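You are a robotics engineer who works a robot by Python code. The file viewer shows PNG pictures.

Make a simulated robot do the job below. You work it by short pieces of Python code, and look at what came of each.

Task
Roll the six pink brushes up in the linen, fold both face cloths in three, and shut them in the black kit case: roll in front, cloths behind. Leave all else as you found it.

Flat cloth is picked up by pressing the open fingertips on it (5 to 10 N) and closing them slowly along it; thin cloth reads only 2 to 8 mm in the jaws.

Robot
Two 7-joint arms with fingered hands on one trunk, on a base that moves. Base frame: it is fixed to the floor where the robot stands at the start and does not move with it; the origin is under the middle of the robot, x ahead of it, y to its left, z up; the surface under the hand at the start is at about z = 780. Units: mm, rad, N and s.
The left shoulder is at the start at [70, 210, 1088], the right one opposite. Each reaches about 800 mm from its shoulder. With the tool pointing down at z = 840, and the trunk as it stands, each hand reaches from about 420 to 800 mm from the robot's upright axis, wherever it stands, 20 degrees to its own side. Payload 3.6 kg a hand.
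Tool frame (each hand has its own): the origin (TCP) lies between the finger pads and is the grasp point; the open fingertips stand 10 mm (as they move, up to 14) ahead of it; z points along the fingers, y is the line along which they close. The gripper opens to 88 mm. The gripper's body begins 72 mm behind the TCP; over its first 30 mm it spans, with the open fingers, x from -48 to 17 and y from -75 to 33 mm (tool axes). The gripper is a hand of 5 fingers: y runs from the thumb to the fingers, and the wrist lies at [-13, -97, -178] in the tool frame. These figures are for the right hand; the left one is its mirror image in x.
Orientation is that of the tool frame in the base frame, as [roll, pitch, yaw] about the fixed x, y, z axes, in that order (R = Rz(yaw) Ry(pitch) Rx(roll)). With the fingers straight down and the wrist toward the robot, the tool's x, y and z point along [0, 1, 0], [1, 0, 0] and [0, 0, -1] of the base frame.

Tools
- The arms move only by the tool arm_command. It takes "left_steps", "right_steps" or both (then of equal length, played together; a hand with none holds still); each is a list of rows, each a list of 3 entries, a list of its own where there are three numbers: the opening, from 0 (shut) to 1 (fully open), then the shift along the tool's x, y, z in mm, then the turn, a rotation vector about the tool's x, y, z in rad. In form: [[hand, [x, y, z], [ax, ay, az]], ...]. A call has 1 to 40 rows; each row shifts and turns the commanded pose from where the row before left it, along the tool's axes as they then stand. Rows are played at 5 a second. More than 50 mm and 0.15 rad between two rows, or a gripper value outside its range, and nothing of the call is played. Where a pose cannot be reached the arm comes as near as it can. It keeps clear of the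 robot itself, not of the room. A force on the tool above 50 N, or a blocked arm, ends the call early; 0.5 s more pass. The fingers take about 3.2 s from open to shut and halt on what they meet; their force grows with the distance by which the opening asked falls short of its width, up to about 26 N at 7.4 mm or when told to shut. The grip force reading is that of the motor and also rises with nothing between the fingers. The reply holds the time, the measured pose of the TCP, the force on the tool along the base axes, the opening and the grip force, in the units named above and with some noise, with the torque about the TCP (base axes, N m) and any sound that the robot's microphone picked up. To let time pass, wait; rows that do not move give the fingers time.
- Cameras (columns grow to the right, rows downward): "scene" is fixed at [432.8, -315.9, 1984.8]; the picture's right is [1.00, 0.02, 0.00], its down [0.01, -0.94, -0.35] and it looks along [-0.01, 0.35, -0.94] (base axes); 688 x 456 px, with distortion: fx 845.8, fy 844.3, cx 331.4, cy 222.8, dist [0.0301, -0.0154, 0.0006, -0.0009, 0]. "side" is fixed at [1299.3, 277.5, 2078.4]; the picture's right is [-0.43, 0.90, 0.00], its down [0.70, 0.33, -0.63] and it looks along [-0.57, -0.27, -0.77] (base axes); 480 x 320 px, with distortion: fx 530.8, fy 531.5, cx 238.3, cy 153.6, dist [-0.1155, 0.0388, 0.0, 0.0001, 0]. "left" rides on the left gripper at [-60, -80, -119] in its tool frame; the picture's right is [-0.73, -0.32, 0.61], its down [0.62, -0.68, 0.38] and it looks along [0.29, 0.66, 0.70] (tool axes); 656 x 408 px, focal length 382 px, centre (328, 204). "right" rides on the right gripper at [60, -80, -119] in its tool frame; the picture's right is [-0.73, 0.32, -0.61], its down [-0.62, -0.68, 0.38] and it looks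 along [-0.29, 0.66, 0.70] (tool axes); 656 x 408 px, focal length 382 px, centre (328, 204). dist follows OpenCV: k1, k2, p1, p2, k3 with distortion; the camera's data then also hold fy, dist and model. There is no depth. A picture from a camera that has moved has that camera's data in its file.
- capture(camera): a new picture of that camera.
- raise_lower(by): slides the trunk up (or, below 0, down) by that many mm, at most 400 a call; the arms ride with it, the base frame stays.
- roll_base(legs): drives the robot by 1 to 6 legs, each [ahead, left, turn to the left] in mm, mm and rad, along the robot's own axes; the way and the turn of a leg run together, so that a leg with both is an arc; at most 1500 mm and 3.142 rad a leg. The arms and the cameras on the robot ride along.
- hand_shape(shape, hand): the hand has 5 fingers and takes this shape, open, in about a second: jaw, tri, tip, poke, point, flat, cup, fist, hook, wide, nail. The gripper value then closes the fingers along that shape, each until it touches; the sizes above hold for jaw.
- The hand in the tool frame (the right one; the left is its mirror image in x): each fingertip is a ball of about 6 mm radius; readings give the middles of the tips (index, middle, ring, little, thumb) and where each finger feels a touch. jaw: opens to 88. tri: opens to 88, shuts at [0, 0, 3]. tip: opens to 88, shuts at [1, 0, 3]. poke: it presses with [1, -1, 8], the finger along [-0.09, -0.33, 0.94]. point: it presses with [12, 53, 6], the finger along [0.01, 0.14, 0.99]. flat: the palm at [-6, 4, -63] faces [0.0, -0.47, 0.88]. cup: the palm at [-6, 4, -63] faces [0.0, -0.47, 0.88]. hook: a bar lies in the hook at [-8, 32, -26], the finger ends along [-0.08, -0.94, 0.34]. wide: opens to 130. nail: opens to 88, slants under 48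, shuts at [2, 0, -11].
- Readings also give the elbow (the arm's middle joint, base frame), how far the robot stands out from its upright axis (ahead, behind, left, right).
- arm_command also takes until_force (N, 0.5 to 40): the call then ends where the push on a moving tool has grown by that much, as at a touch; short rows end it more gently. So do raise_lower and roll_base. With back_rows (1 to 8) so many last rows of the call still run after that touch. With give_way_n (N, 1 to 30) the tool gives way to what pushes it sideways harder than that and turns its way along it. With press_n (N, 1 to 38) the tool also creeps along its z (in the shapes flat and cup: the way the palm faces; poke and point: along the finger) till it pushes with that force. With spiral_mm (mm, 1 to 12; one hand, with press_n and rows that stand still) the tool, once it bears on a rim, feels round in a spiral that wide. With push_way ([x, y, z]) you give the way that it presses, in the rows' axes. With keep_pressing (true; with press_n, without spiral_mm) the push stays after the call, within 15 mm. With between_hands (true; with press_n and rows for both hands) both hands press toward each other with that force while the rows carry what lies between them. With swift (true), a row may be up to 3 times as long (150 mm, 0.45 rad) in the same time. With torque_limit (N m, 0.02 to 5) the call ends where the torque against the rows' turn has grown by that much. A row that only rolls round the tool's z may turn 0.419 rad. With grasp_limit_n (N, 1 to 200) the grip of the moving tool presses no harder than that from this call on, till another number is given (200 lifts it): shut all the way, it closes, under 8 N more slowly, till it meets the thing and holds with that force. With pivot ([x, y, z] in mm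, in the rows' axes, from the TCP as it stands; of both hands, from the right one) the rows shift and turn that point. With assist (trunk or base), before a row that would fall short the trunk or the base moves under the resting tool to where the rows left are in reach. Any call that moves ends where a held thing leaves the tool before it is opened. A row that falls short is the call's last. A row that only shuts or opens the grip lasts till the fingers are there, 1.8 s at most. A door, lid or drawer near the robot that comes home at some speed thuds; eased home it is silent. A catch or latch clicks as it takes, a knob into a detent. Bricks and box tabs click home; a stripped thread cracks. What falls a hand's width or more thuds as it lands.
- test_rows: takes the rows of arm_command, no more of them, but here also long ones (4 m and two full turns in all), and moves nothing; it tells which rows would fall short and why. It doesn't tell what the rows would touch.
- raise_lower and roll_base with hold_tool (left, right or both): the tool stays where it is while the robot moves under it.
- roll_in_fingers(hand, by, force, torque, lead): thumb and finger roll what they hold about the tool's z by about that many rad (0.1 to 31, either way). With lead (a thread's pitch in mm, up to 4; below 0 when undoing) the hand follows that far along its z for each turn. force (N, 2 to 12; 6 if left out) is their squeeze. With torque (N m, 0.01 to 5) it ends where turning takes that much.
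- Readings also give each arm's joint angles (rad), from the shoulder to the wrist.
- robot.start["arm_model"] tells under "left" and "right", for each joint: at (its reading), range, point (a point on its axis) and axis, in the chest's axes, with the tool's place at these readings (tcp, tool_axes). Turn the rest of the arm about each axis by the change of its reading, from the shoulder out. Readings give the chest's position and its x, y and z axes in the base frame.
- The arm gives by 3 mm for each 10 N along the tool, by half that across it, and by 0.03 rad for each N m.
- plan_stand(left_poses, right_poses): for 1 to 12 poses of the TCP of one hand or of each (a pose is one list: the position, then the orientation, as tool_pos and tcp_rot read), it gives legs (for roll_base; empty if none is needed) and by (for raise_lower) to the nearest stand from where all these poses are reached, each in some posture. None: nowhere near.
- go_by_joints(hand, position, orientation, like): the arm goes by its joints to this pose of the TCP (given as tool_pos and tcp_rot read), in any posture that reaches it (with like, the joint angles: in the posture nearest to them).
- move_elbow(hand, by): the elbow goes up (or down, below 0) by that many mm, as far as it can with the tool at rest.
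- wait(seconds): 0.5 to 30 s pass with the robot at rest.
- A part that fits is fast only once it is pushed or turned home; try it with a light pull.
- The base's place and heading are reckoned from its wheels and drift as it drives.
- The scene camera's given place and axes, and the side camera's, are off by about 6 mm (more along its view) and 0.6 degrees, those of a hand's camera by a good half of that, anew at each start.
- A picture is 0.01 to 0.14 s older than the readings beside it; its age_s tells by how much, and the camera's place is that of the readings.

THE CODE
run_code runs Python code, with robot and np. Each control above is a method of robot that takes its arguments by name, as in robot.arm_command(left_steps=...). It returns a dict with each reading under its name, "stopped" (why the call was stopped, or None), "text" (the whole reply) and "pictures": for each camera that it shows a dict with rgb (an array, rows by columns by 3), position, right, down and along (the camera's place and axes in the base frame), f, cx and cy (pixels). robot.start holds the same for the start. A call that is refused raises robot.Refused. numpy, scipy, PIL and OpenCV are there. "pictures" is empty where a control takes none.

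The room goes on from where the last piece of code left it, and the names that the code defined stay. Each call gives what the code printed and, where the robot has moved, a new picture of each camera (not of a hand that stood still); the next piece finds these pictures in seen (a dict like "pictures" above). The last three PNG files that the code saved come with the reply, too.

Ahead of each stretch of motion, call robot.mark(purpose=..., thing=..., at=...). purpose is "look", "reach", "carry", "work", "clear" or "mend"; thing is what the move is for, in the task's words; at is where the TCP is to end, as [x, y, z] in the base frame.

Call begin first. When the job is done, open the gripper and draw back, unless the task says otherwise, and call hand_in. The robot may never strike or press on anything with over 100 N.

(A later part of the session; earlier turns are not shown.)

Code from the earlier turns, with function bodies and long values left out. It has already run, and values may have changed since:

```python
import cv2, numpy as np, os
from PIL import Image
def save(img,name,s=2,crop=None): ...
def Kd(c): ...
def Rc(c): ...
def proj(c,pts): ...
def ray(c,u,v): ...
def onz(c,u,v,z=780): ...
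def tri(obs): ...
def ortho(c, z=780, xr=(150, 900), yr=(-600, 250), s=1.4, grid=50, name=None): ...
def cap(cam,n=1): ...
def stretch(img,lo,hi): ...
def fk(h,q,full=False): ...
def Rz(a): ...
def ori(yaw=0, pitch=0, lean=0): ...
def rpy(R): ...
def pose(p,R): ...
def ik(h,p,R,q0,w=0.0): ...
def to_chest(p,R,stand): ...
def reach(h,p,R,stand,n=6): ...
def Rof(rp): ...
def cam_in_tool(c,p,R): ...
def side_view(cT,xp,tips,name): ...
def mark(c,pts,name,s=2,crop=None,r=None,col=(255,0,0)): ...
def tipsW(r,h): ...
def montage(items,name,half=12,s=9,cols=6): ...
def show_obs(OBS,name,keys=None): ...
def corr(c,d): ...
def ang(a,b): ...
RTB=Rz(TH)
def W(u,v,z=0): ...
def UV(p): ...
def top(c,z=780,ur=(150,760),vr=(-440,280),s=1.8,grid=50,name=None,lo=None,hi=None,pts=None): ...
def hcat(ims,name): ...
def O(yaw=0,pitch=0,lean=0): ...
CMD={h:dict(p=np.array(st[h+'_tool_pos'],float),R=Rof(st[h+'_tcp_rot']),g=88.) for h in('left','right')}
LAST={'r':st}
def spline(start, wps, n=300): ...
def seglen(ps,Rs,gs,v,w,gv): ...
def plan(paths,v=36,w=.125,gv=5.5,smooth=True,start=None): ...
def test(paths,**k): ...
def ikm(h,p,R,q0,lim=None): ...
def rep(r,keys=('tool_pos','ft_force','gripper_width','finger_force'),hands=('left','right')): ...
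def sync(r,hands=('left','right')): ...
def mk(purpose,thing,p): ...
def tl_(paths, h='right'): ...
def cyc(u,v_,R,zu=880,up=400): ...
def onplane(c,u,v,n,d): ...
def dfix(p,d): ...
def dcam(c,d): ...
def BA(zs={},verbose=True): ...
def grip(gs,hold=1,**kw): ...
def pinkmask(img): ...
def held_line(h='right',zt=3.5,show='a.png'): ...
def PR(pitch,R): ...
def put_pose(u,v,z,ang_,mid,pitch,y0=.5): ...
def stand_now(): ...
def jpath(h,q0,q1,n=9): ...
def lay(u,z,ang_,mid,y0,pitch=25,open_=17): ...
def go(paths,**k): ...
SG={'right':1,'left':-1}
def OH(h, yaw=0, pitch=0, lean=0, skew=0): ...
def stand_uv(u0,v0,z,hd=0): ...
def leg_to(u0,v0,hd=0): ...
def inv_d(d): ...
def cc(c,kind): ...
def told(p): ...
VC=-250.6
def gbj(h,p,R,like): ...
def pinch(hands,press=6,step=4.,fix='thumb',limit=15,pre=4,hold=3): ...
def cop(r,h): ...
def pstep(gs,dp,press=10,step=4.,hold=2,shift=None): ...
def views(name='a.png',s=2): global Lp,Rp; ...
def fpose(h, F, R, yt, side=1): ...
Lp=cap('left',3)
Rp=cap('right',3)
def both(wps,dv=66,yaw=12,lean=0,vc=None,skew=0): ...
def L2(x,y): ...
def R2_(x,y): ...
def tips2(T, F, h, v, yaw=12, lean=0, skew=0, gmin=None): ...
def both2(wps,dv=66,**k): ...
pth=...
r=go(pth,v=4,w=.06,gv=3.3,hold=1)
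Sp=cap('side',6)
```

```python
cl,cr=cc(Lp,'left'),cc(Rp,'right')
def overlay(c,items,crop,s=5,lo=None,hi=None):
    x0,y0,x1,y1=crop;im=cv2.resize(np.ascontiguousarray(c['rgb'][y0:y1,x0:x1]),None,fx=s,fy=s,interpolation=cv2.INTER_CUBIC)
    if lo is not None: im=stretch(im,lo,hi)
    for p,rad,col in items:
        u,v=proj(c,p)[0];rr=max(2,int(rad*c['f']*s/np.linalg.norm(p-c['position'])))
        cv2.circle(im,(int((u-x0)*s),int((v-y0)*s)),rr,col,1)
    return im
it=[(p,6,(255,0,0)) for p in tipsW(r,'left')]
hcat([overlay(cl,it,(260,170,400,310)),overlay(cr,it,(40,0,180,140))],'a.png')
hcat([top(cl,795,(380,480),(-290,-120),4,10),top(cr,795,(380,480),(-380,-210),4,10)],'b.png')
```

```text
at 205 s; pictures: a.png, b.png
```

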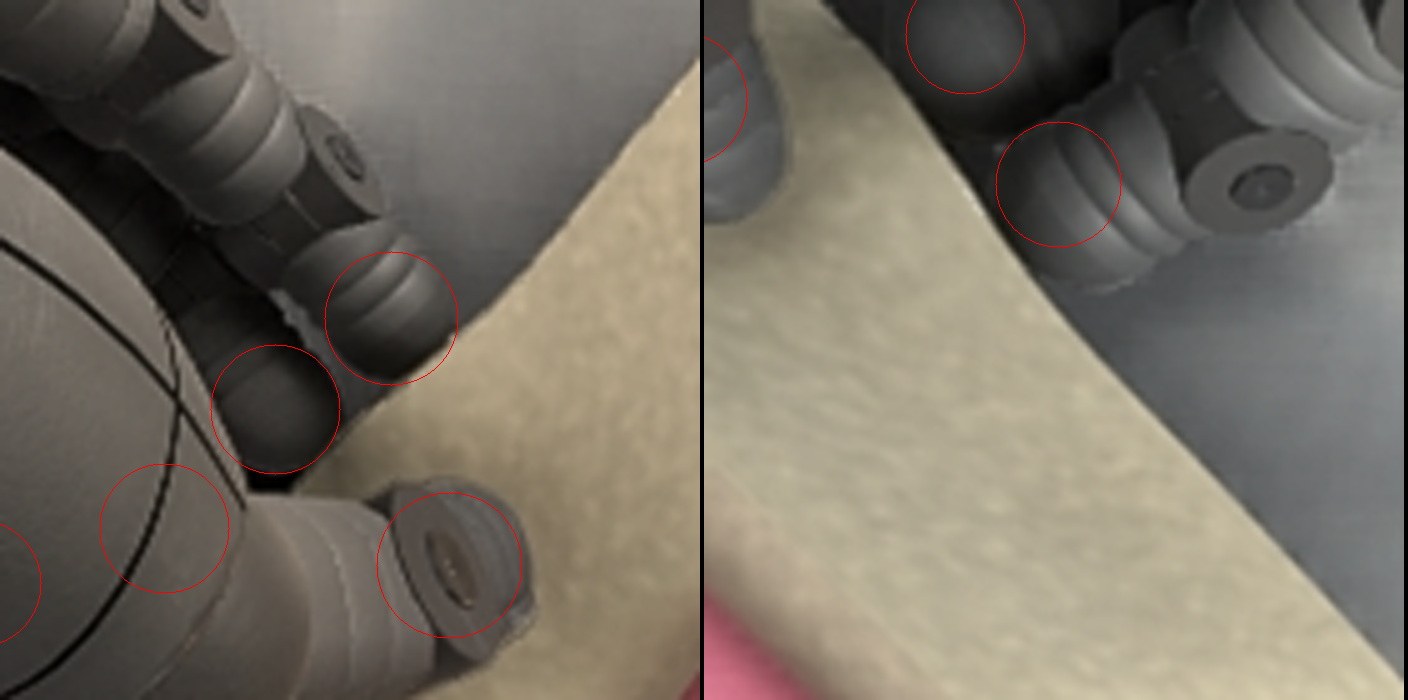

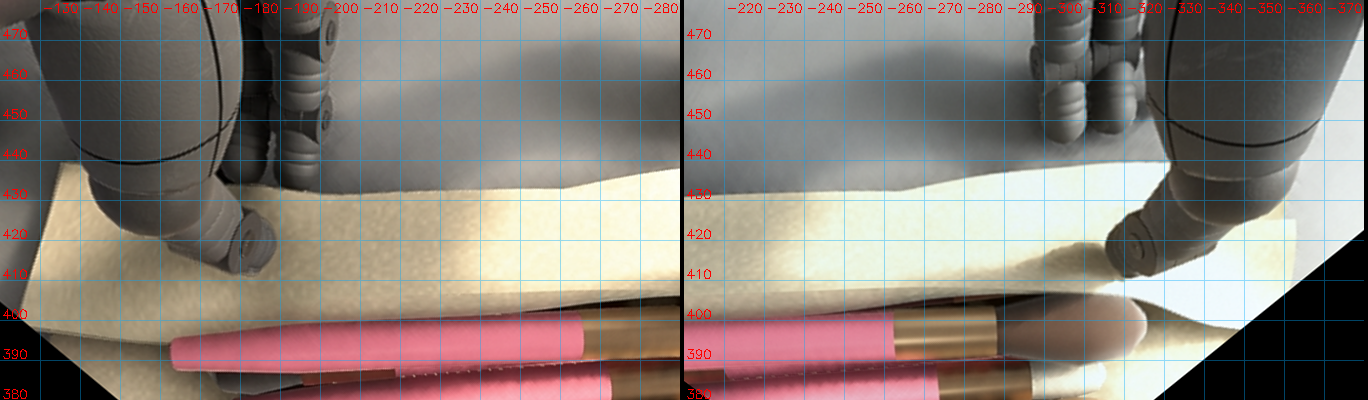

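```python
Lw=[((412,807),(449,789.9)),((410,805),(438,789.9)),((406,804.5),(429,790))]
Rw=[((415.6,803),(452,788.9)),((413,803.3),(443,789.1)),((411,804),(434,789.4))]
pth={'left':[tips2(T,F,'left',VC+66,skew=1) for T,F in Lw],'right':[tips2(T,F,'right',VC-66,skew=1) for T,F in Rw]}
print([round(g,1) for h in pth for p,R,g in pth[h]])
r=go(pth,v=4,w=.07,gv=4,hold=1,smooth=False);sync(r);print(UV(tipsW(r,'left')),UV(tipsW(r,'right')))
views()
```

```text
[29.7, 20.5, 15.8, 27.9, 21.9, 15.9]
rows 7 t 207.5 stopped: None
  left uvz [ 418.34 -186.06  800.8 ] ypl [-12.99  31.39  -7.32] F [ 0.75 -1.    0.7 ] w 12.7 grip 3.1 {}
  right uvz [ 425.39 -315.4   799.5 ] ypl [14.99 31.49  7.6 ] F [-0.23  0.17 -0.1 ] w 13.8 grip 3.3 {}
[[ 424.23 -192.55  793.97]
 [ 428.   -179.53  792.89]
 [ 428.4  -165.63  794.75]
 [ 438.21 -153.21  799.69]
 [ 414.04 -186.71  803.39]] [[ 431.73 -308.09  793.07]
 [ 434.96 -322.    791.13]
 [ 436.3  -335.9   791.21]
 [ 445.81 -348.67  798.9 ]
 [ 423.87 -315.16  801.99]]
at 208 s; pictures: scene, right, left, side, a.png
```

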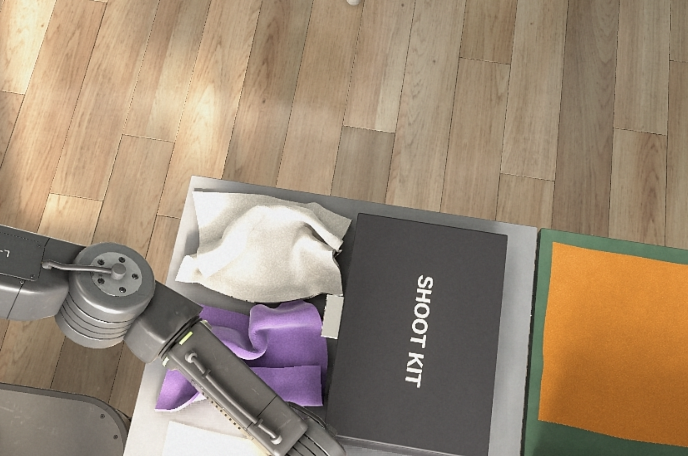

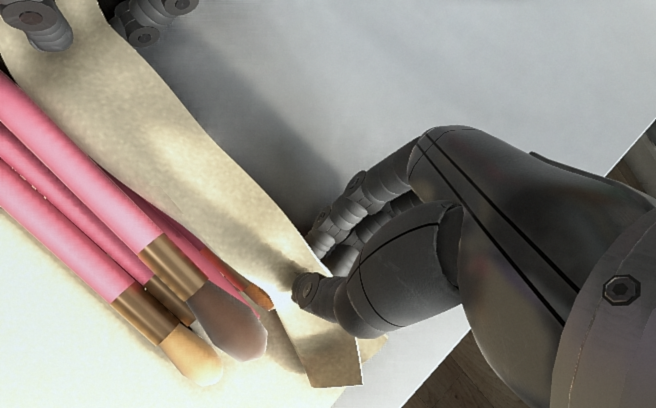

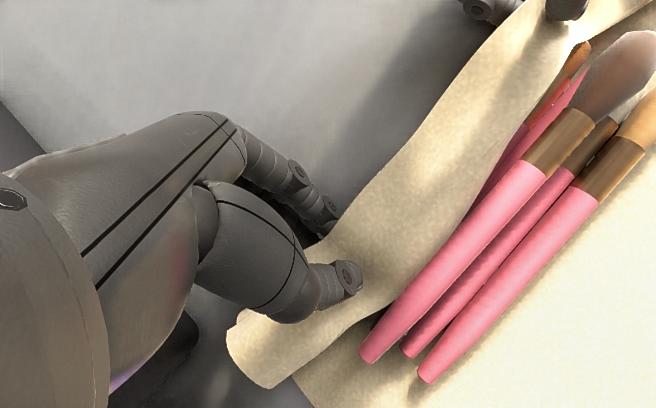

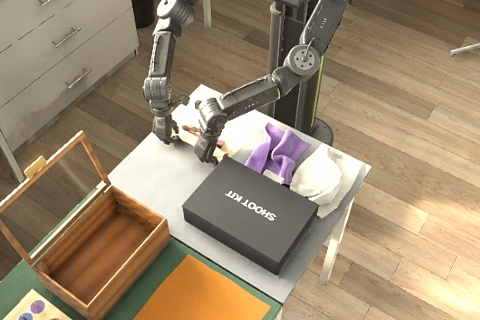

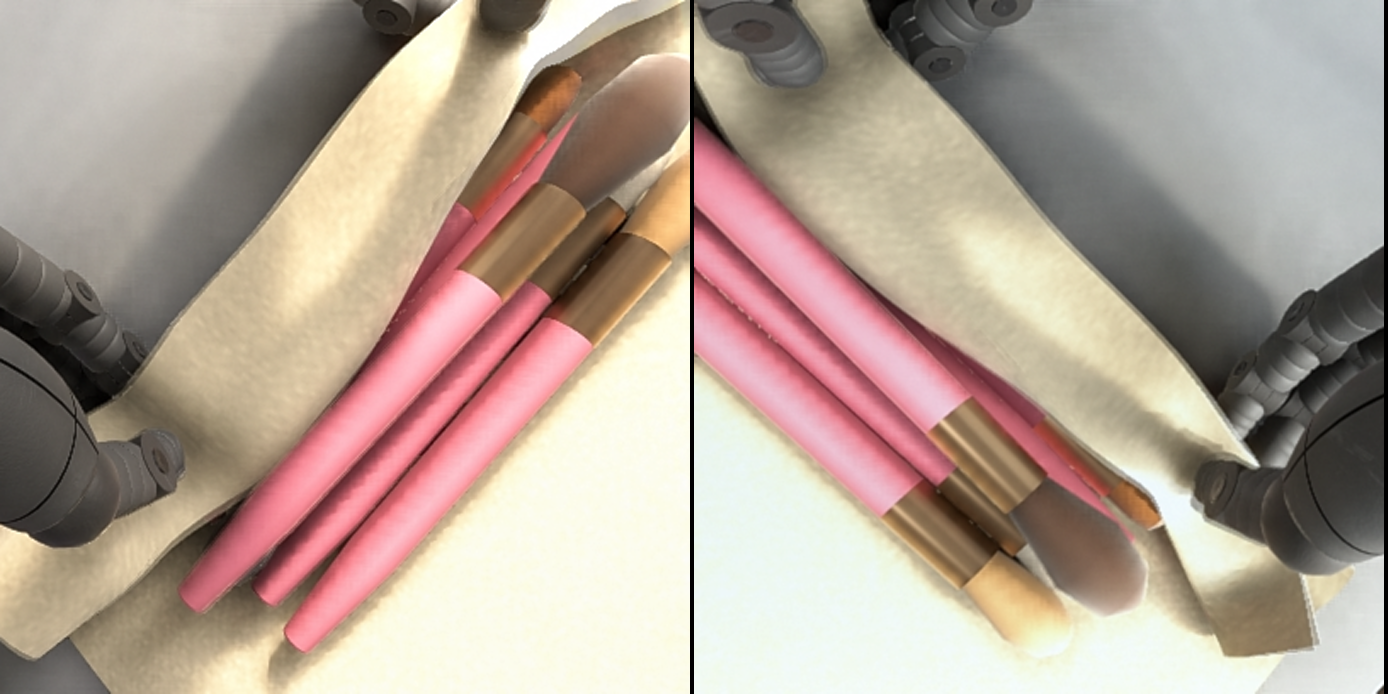

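```python
r=grip({'left':0,'right':0},hold=1,grasp_limit_n=8);print(r['left_fingertips'],r['right_fingertips'])
Lp=cap('left',2);Rp=cap('right',2);cl,cr=cc(Lp,'left'),cc(Rp,'right')
hcat([overlay(cl,[],(260,180,400,320)),overlay(cr,[],(240,190,380,330))],'a.png')
hcat([top(cl,790,(340,450),(-330,-120),3.2,10),top(cr,790,(340,450),(-380,-170),3.2,10)],'b.png')
```

```text
t 209.4 stopped: None
  left uvz [ 418.03 -186.    800.9 ] ypl [-12.97  31.39  -7.39] F [ 0.41 -0.75  1.8 ] w 8.3 grip 7.8 {}
  right uvz [ 425.02 -315.65  799.4 ] ypl [15.01 31.5   7.53] F [-0.65  0.31 -0.4 ] w 10.1 grip 8.3 {}
[[-5.1, 8.4, 2.3], [8.9, 9.3, 2.6], [22.3, 4.8, -0.9], [36.0, 7.6, -9.4], [-0.3, -6.7, 0.6]] [[4.8, 8.5, 1.9], [-8.9, 9.8, 2.0], [-22.5, 6.8, 1.0], [-36.0, 7.8, -9.9], [0.7, -3.8, 0.1]]
at 209 s; pictures: scene, left, side, a.png, b.png
```

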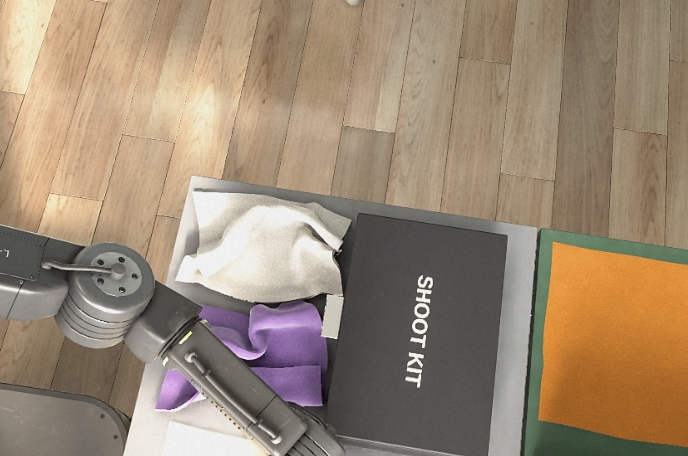

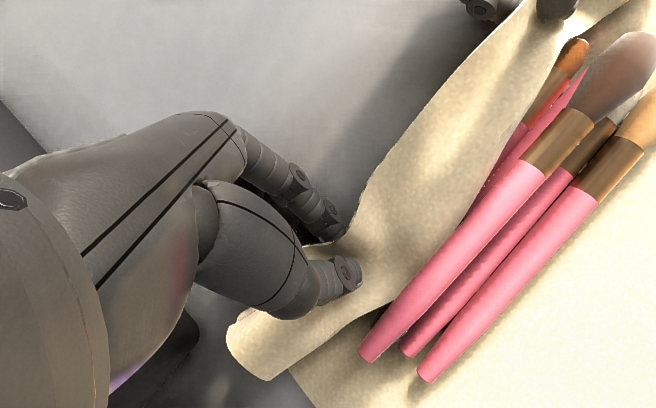

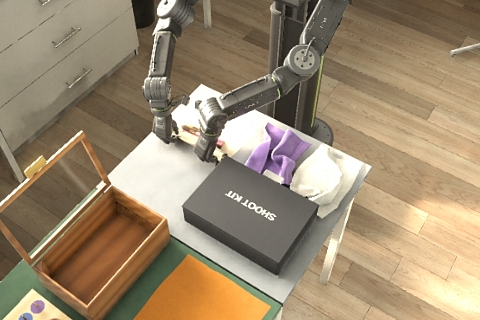

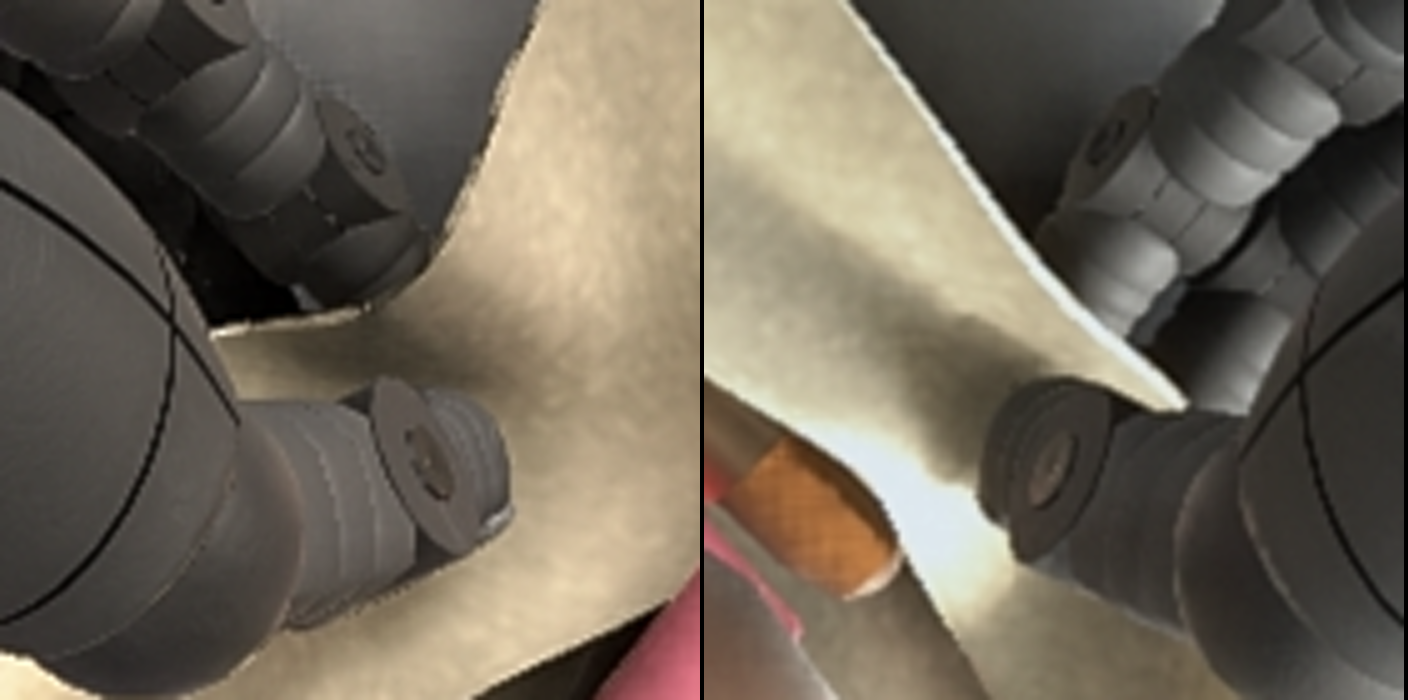

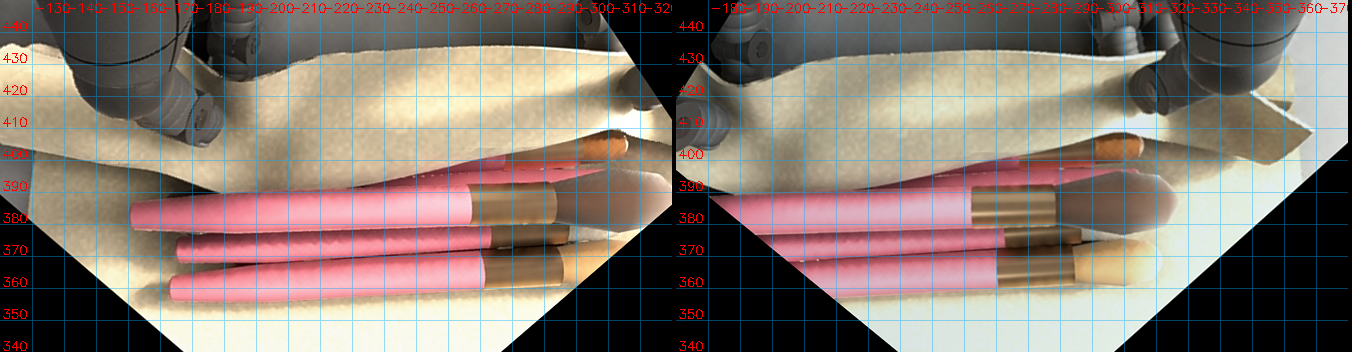

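```python
import inspect
r=LAST['r'];rep(r)
for h in('left','right'): print(h,UV(CMD[h]['p']),CMD[h]['g'],r[h+'_joints'] if h+'_joints' in r else '',np.round(tipsW(r,h),1))
print(list(r.keys()))
Lp=cap('left',3);Rp=cap('right',3);Sd=cap('side',4);Sc=cap('scene',2)
hcat([cv2.resize(Lp['rgb'],None,fx=1.4,fy=1.4,interpolation=cv2.INTER_CUBIC),cv2.resize(Rp['rgb'],None,fx=1.4,fy=1.4,interpolation=cv2.INTER_CUBIC)],'a.png')
hcat([cv2.resize(Sd['rgb'],None,fx=2,fy=2,interpolation=cv2.INTER_CUBIC),cv2.resize(Sc['rgb'],None,fx=1.4,fy=1.4,interpolation=cv2.INTER_CUBIC)],'b.png')
```

```text
t 209.4 stopped: None
  left uvz [ 418.03 -186.    800.9 ] ypl [-12.97  31.39  -7.39] F [ 0.41 -0.75  1.8 ] w 8.3 grip 7.8 {}
  right uvz [ 425.02 -315.65  799.4 ] ypl [15.01 31.5   7.53] F [-0.65  0.31 -0.4 ] w 10.1 grip 8.3 {}
left [ 418.34 -186.06  800.8 ] 0  [[ 390.8 -251.7  795.1]
 [ 395.5 -238.7  792.9]
 [ 397.7 -224.8  796.7]
 [ 408.5 -213.2  800.9]
 [ 381.1 -242.6  803.9]]
right [ 425.39 -315.4   799.5 ] 0  [[ 381.  -368.   793.9]
 [ 382.7 -381.4  791.6]
 [ 381.3 -395.3  792.5]
 [ 388.6 -409.3  799.7]
 [ 371.7 -373.4  801.4]]
['stopped', 'text', 'time', 'left_tool_pos', 'left_tcp_rot', 'left_ft_force', 'left_mean force', 'left_torque', 'left_gripper_width', 'left_finger_force', 'left_shape', 'left_fingertips', 'left_joint angles', 'left_elbow', 'right_tool_pos', 'right_tcp_rot', 'right_ft_force', 'right_mean force', 'right_torque', 'right_gripper_width', 'right_finger_force', 'right_shape', 'right_fingertips', 'right_joint angles', 'right_elbow', "left joints allow a turn about the tool's z of", "right joints allow a turn about the tool's z of", 'trunk travel left (down, up)', 'robot x, y, heading', 'stands out', 'chest position', 'chest axes', 'pictures']
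at 209 s; pictures: a.png, b.png
```

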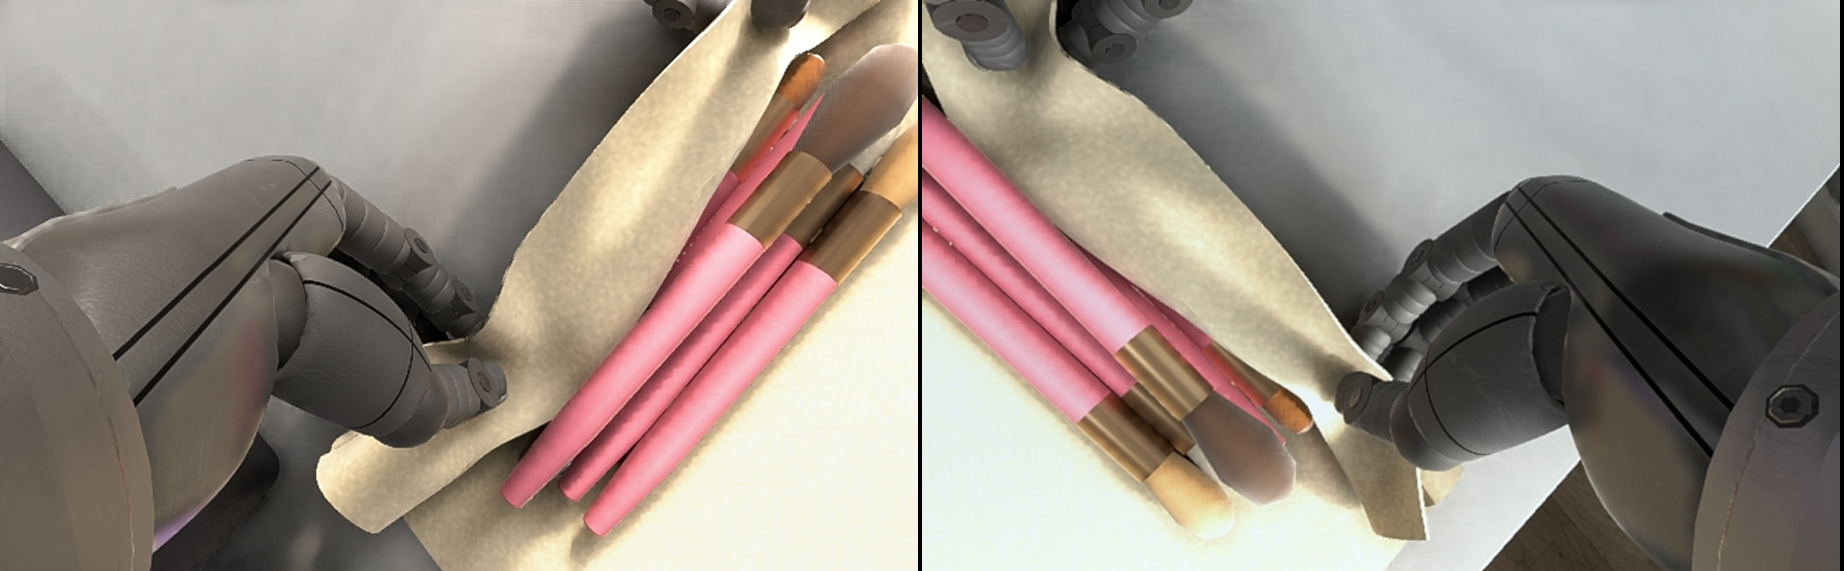

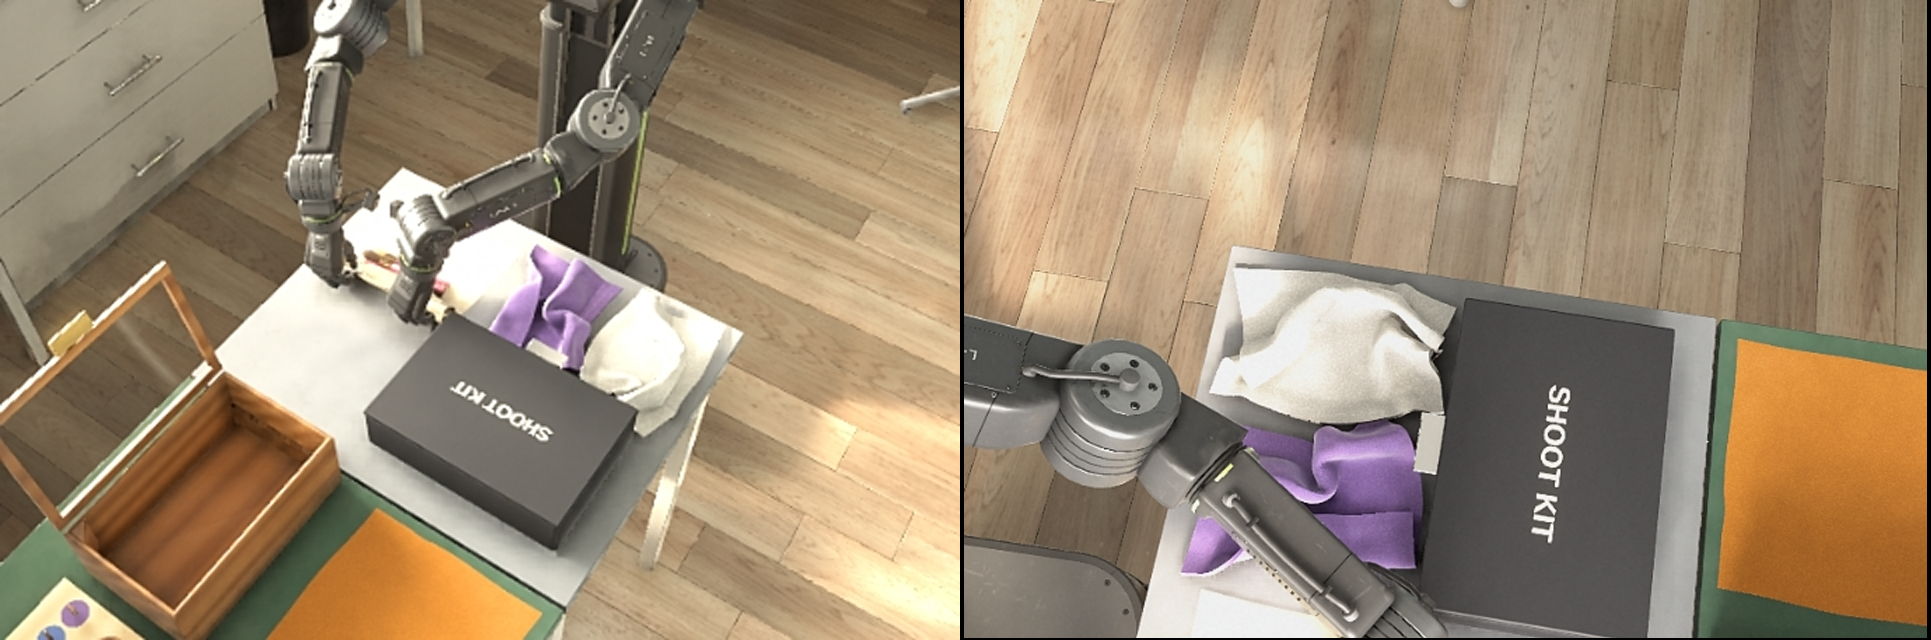

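```python
sync(LAST['r'])
P=both([(412,832,20,0),(385,843,2,0),(352,828,-16,0),(338,808,-25,0)],dv=65,yaw=12,vc=-250.8,skew=1.5)
print(test(P,v=14,w=.09))
mk('work','linen',P['right'][-1][0])
r=go(P,v=14,w=.09,grasp_limit_n=10)
views()
```

```text
every row is in reach
left fingertips at the last pose, as now bent (base frame): [[312.0, -239.0, 807.0], [317.0, -226.0, 809.0], [317.0, -211.0, 811.0], [318.0, -199.0, 822.0], [300.0, -230.0, 803.0]]
right fingertips at the last pose, as now bent (base frame): [[299.0, -356.0, 809.0], [300.0, -370.0, 811.0], [298.0, -384.0, 811.0], [296.0, -396.0, 823.0], [286.0, -361.0, 806.0]]
rows 12 t 212.4 stopped: None
  left uvz [ 335.93 -185.04  808.8 ] ypl [-11.6 -24.4   5.6] F [-1.57  0.38  4.8 ] w 5.3 grip 9.9 {}
  right uvz [ 338.1  -316.31  808.7 ] ypl [ 14.71 -24.17  -5.53] F [-0.72 -2.02  1.6 ] w 8.5 grip 8.6 {}
at 213 s; pictures: scene, right, left, side, a.png
```

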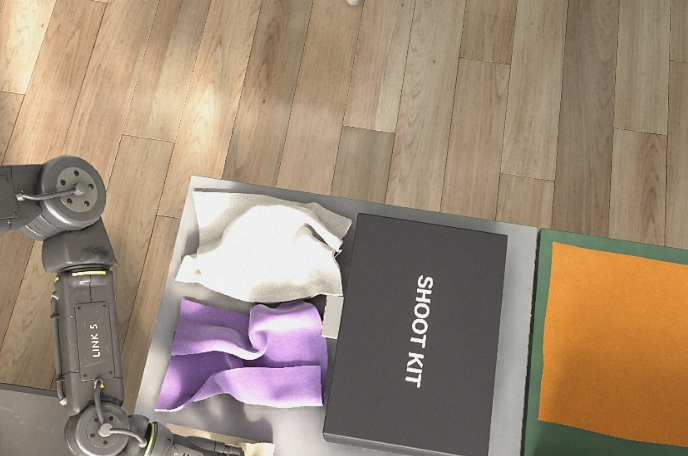

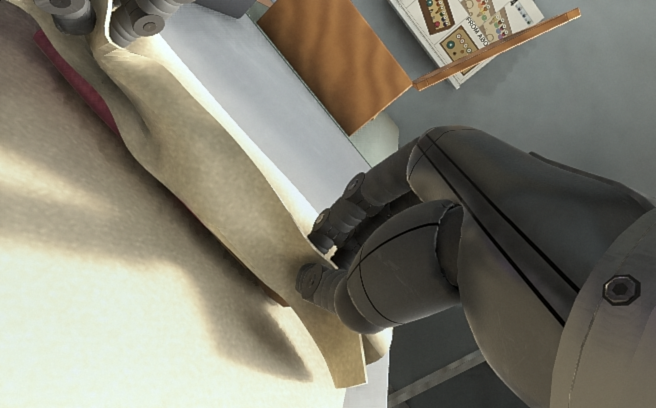

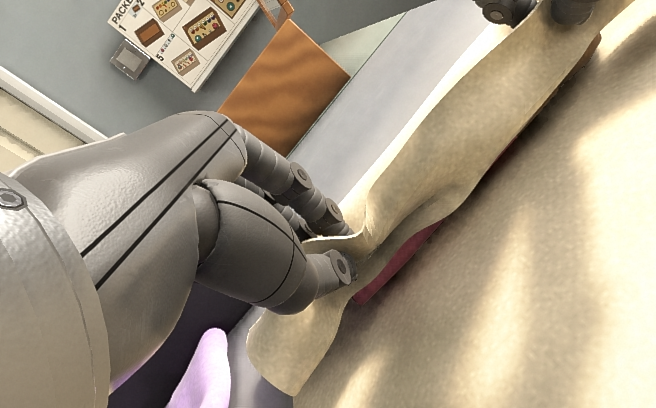

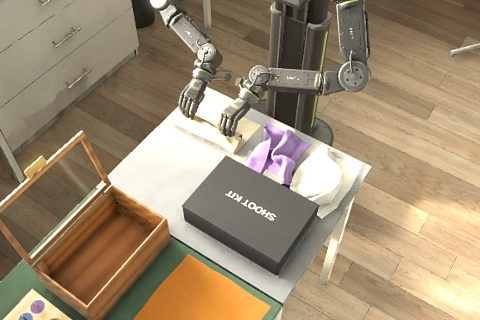

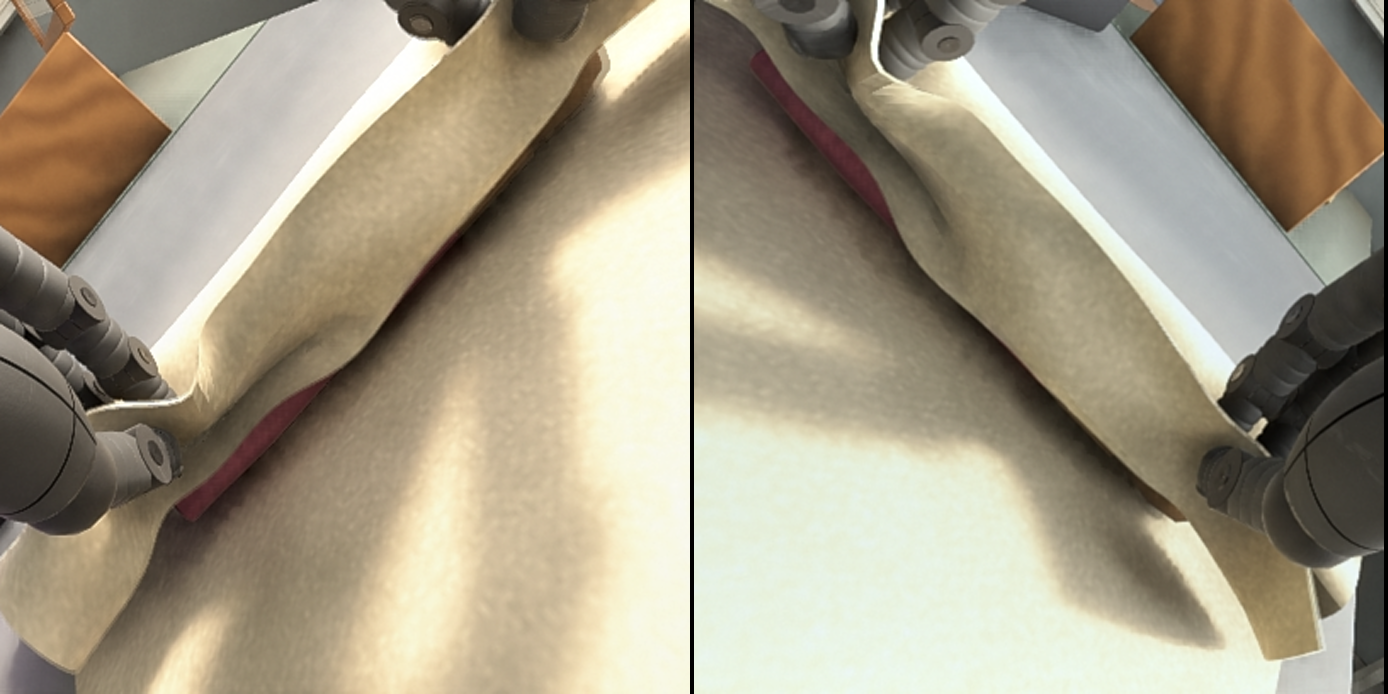

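```python
Sd=cap('side',6);Sc=cap('scene',3)
cl=cc(Lp,'left');cr=cc(Rp,'right')
a=top(cl,786,(250,480),(-400,-100),2.4,20);b=top(cr,786,(250,480),(-400,-100),2.4,20)
hcat([a,b],'a.png')
hcat([cv2.resize(Sd['rgb'][60:190,150:290],None,fx=6,fy=6,interpolation=cv2.INTER_CUBIC),cv2.resize(Sc['rgb'][380:,130:330],None,fx=4,fy=4,interpolation=cv2.INTER_CUBIC)],'b.png')
hcat([cv2.resize(Lp['rgb'],None,fx=1.4,fy=1.4,interpolation=cv2.INTER_CUBIC),cv2.resize(Rp['rgb'],None,fx=1.4,fy=1.4,interpolation=cv2.INTER_CUBIC)],'c.png')
r=LAST['r']
for h in('left','right'): print(h,np.round([UV(x) for x in tipsW(r,h)],1),r[h+'_joint angles'],UV(r[h+'_elbow']))
print(r['text'])
```

```text
left [[ 342.6 -192.9  808.8]
 [ 345.  -177.4  810. ]
 [ 342.1 -162.6  811.5]
 [ 340.9 -151.7  822.2]
 [ 332.9 -185.7  806.1]] [0.642, 0.606, -1.424, 1.866, -0.367, -1.117, 1.405] [ 67.28 106.83 999.  ]
right [[ 347.1 -308.5  809.8]
 [ 347.8 -323.4  810.7]
 [ 348.2 -337.4  810.9]
 [ 347.7 -349.9  823.3]
 [ 334.9 -316.1  807.9]] [0.585, 0.611, -1.351, 1.871, -0.368, -1.073, 1.344] [  68.87 -617.53  992.  ]
time: 212.4
left_tool_pos: [305.7, -231.6, 808.8]
left_tcp_rot: [2.714, -0.089, 1.264]
left_ft_force: [-1.5, 0.6, 4.8]
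left_torque: [-0.07, -0.04, -0.04]
left_gripper_width: 5.3
left_finger_force: 9.9
left_shape: jaw
left_fingertips: [[-6.6, 7.4, 2.7], [9.1, 7.2, 2.9], [23.3, 2.5, 0.4], [34.8, 3.9, -9.6], [-1.4, -3.7, 1.2]]
left_joint angles: [0.642, 0.606, -1.424, 1.866, -0.367, -1.117, 1.405]
left_elbow: [82.0, 96.0, 999.0]
right_tool_pos: [288.9, -361.8, 808.7]
right_tcp_rot: [2.718, 0.088, 1.643]
right_ft_force: [-1.0, -1.9, 1.6]
right_torque: [0.2, -0.07, 0.24]
right_gripper_width: 8.5
right_finger_force: 8.6
right_shape: jaw
right_fingertips: [[5.6, 10.2, 2.9], [-9.2, 7.7, 2.2], [-22.9, 4.9, 2.0], [-36.0, 6.7, -9.6], [1.0, -3.1, -0.6]]
right_joint angles: [0.585, 0.611, -1.351, 1.871, -0.368, -1.073, 1.344]
right_elbow: [-21.0, -621.0, 992.0]
left joints allow a turn about the tool's z of: [1.571, -1.047]
right joints allow a turn about the tool's z of: [1.047, -1.571]
trunk travel left (down, up): [-747.0, 193.0]
robot x, y, heading: [-198.2, -234.0, -0.131]
stands out: [530.0, 270.0, 420.0, 430.0]
chest position: [-193.8, -232.8, 1211.0]
chest axes: [[0.9919, -0.1267, -0.0017], [0.1267, 0.9919, 0.0], [0.0017, -0.0002, 1.0]]
at 214 s; pictures: a.png, b.png, c.png
```

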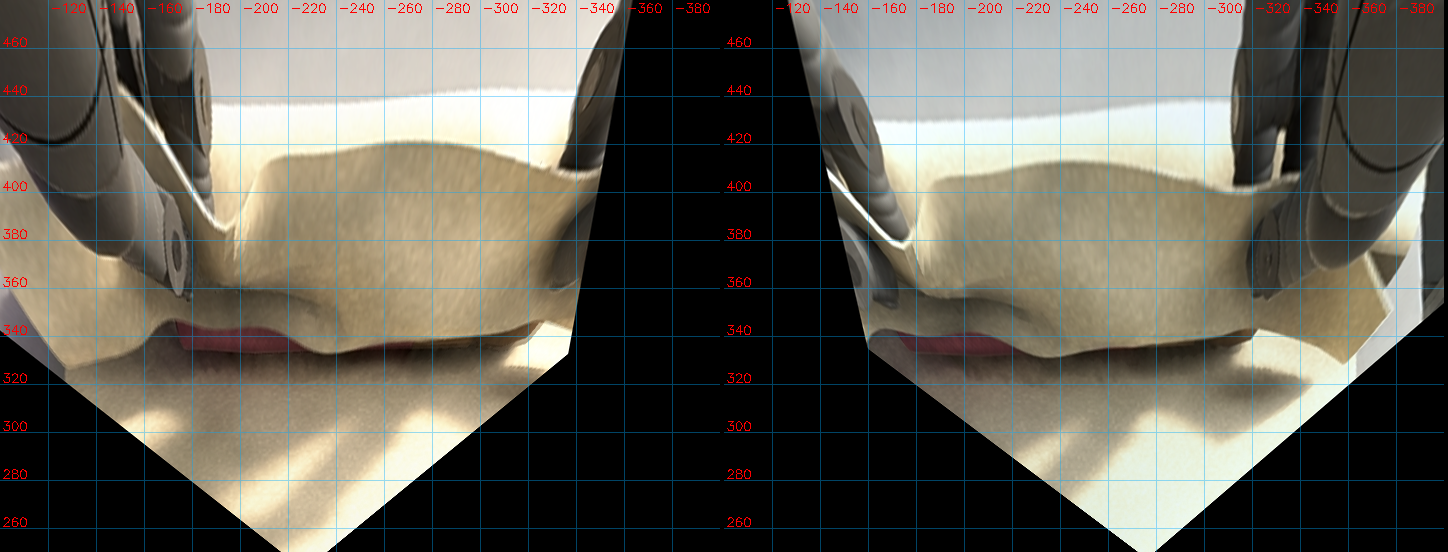

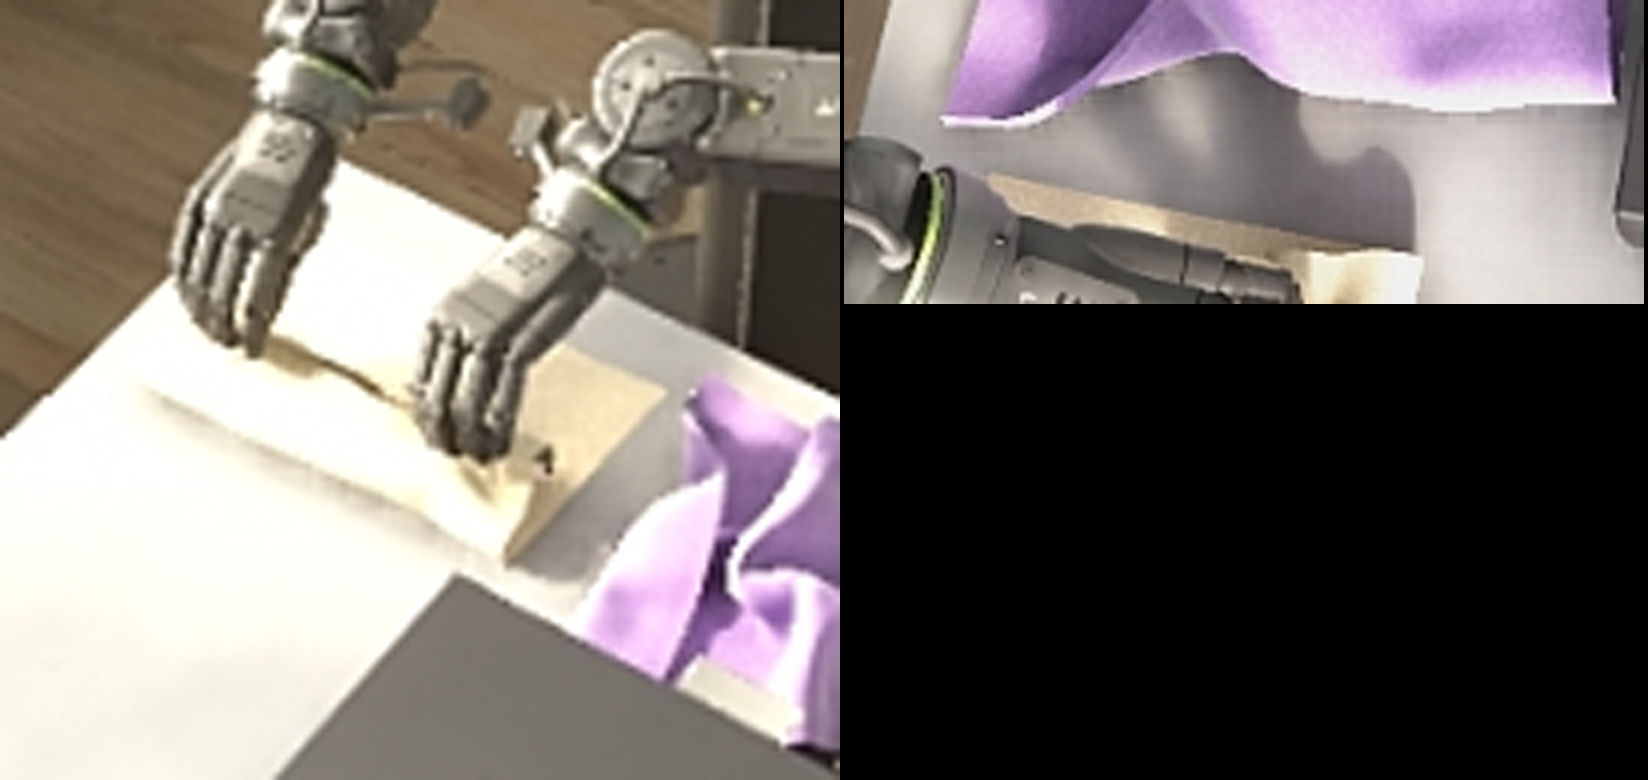

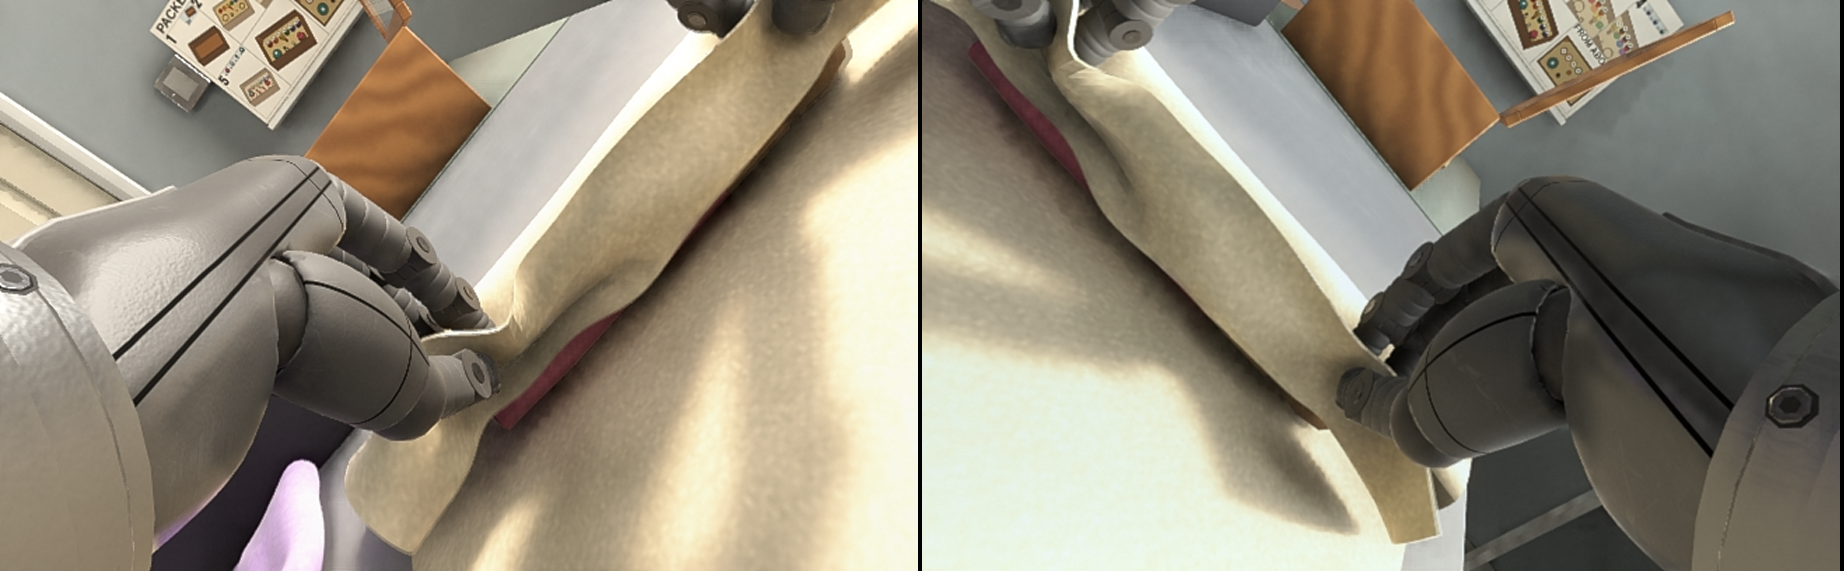

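```python
cs=cc(Sc,'scene');cd=cc(Sd,'side')
a=top(cs,790,(180,480),(-200,-60),3,20);b=top(cd,788,(180,480),(-420,-60),3,20,lo=150,hi=255)
hcat([a,b],'a.png')
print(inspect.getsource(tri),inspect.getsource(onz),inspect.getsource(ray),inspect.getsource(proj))
```

```text
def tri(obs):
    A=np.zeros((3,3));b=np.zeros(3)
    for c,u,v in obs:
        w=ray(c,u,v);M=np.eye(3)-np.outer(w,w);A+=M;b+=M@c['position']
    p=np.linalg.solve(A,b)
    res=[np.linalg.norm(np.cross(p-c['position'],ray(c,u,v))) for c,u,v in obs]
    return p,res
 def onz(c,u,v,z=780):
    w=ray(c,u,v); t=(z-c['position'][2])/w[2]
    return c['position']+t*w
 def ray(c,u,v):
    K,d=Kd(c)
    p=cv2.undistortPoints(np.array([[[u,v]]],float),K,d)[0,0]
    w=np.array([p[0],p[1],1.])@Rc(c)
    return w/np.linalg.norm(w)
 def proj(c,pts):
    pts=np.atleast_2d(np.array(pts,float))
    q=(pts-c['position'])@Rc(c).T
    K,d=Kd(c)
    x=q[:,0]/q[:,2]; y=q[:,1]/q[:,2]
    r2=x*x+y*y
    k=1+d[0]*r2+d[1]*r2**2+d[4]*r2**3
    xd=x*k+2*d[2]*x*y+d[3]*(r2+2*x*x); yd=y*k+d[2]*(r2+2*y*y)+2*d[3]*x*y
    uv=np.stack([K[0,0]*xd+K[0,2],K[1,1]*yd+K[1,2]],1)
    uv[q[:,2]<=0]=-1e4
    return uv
at 214 s; pictures: a.png
```

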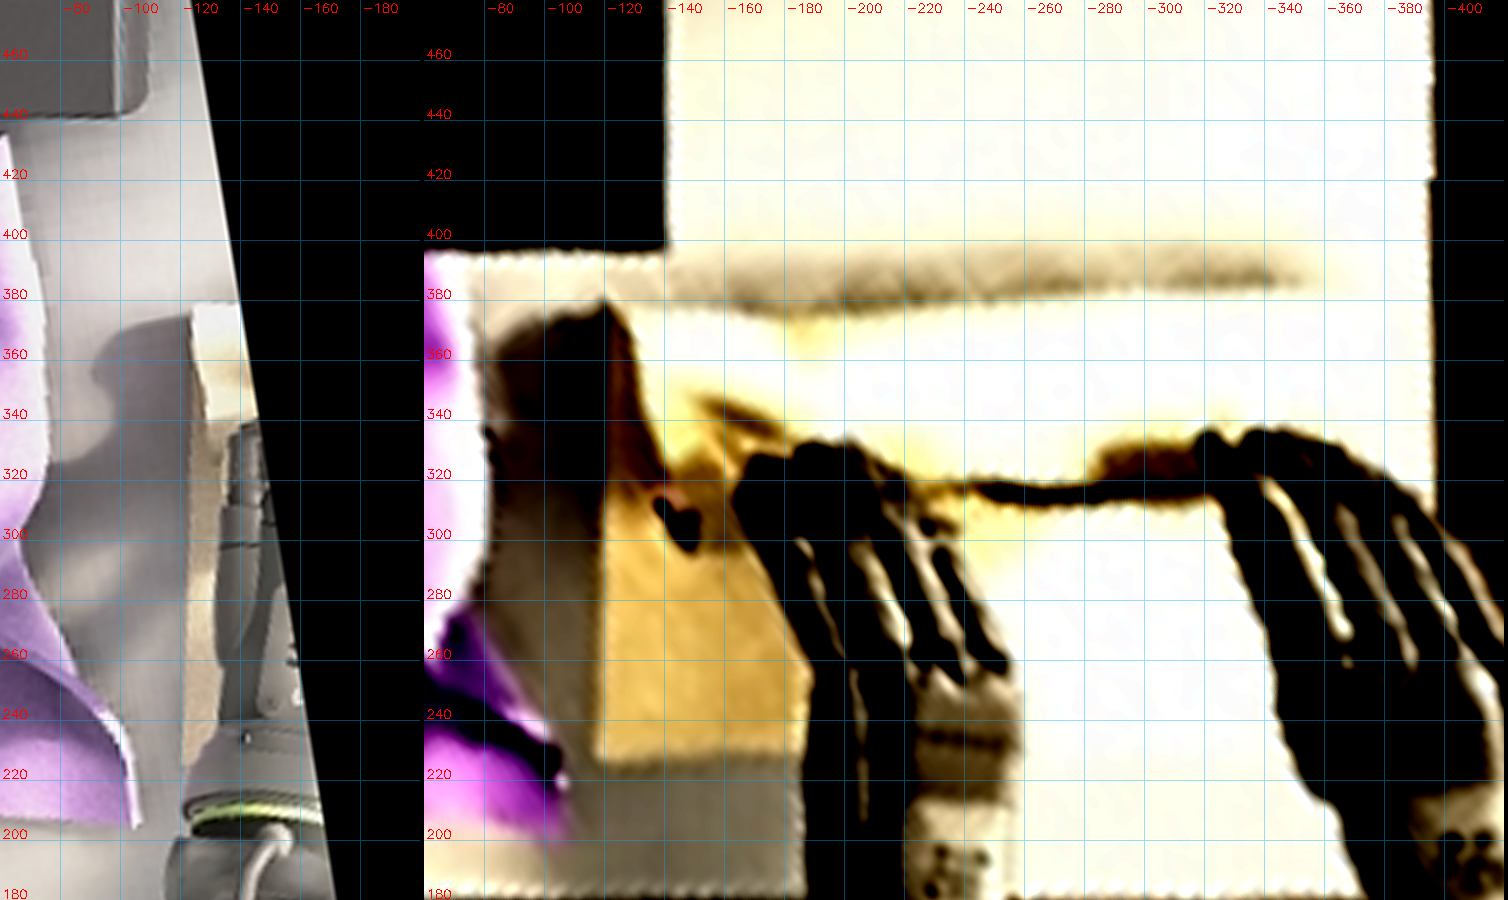

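```python
print(UV(cl['position']),UV(cr['position']))
def vert(c,u,vr=(-400,-100),zr=(770,860),s=4,lo=None,hi=None):
    H=int((zr[1]-zr[0])*s);Wd=int((vr[1]-vr[0])*s)
    Z=zr[1]-(np.arange(H)+.5)/s;V=vr[1]-(np.arange(Wd)+.5)/s
    ZZ,VV=np.meshgrid(Z,V,indexing='ij')
    uv=proj(c,np.stack([np.full(ZZ.size,u),VV.ravel(),ZZ.ravel()],1)@RTB.T)-.5
    im=cv2.remap(np.ascontiguousarray(c['rgb']),uv[:,0].reshape(H,Wd).astype(np.float32),uv[:,1].reshape(H,Wd).astype(np.float32),cv2.INTER_CUBIC)
    if lo is not None: im=stretch(im,lo,hi)
    ov=im.copy()
    zs=range(int(np.ceil(zr[0]/10))*10,int(zr[1]),10);vs=range(int(np.ceil(vr[0]/20))*20,int(vr[1]),20)
    for x in zs: r=int((zr[1]-x)*s);cv2.line(ov,(0,r),(Wd,r),(0,170,255),1)
    for y in vs: r=int((vr[1]-y)*s);cv2.line(ov,(r,0),(r,H),(0,170,255),1)
    im=cv2.addWeighted(im,.65,ov,.35,0)
    for x in zs: cv2.putText(im,str(x),(2,int((zr[1]-x)*s)-2),0,.42,(255,0,0),1)
    for y in vs: cv2.putText(im,str(y),(int((vr[1]-y)*s)+2,12),0,.42,(255,0,0),1)
    return im
Image.fromarray(np.vstack([vert(cl,335),vert(cr,335)])).save('a.png')
hcat([cv2.resize(stretch(Sd['rgb'][105:165,205:270],120,255),None,fx=12,fy=12,interpolation=cv2.INTER_CUBIC),cv2.resize(Sc['rgb'][425:,215:290],None,fx=12,fy=12,interpolation=cv2.INTER_CUBIC)],'b.png')
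```

```text
[ 198.12 -227.76  880.05] [ 202.05 -277.52  881.79]
at 214 s; pictures: a.png, b.png
```

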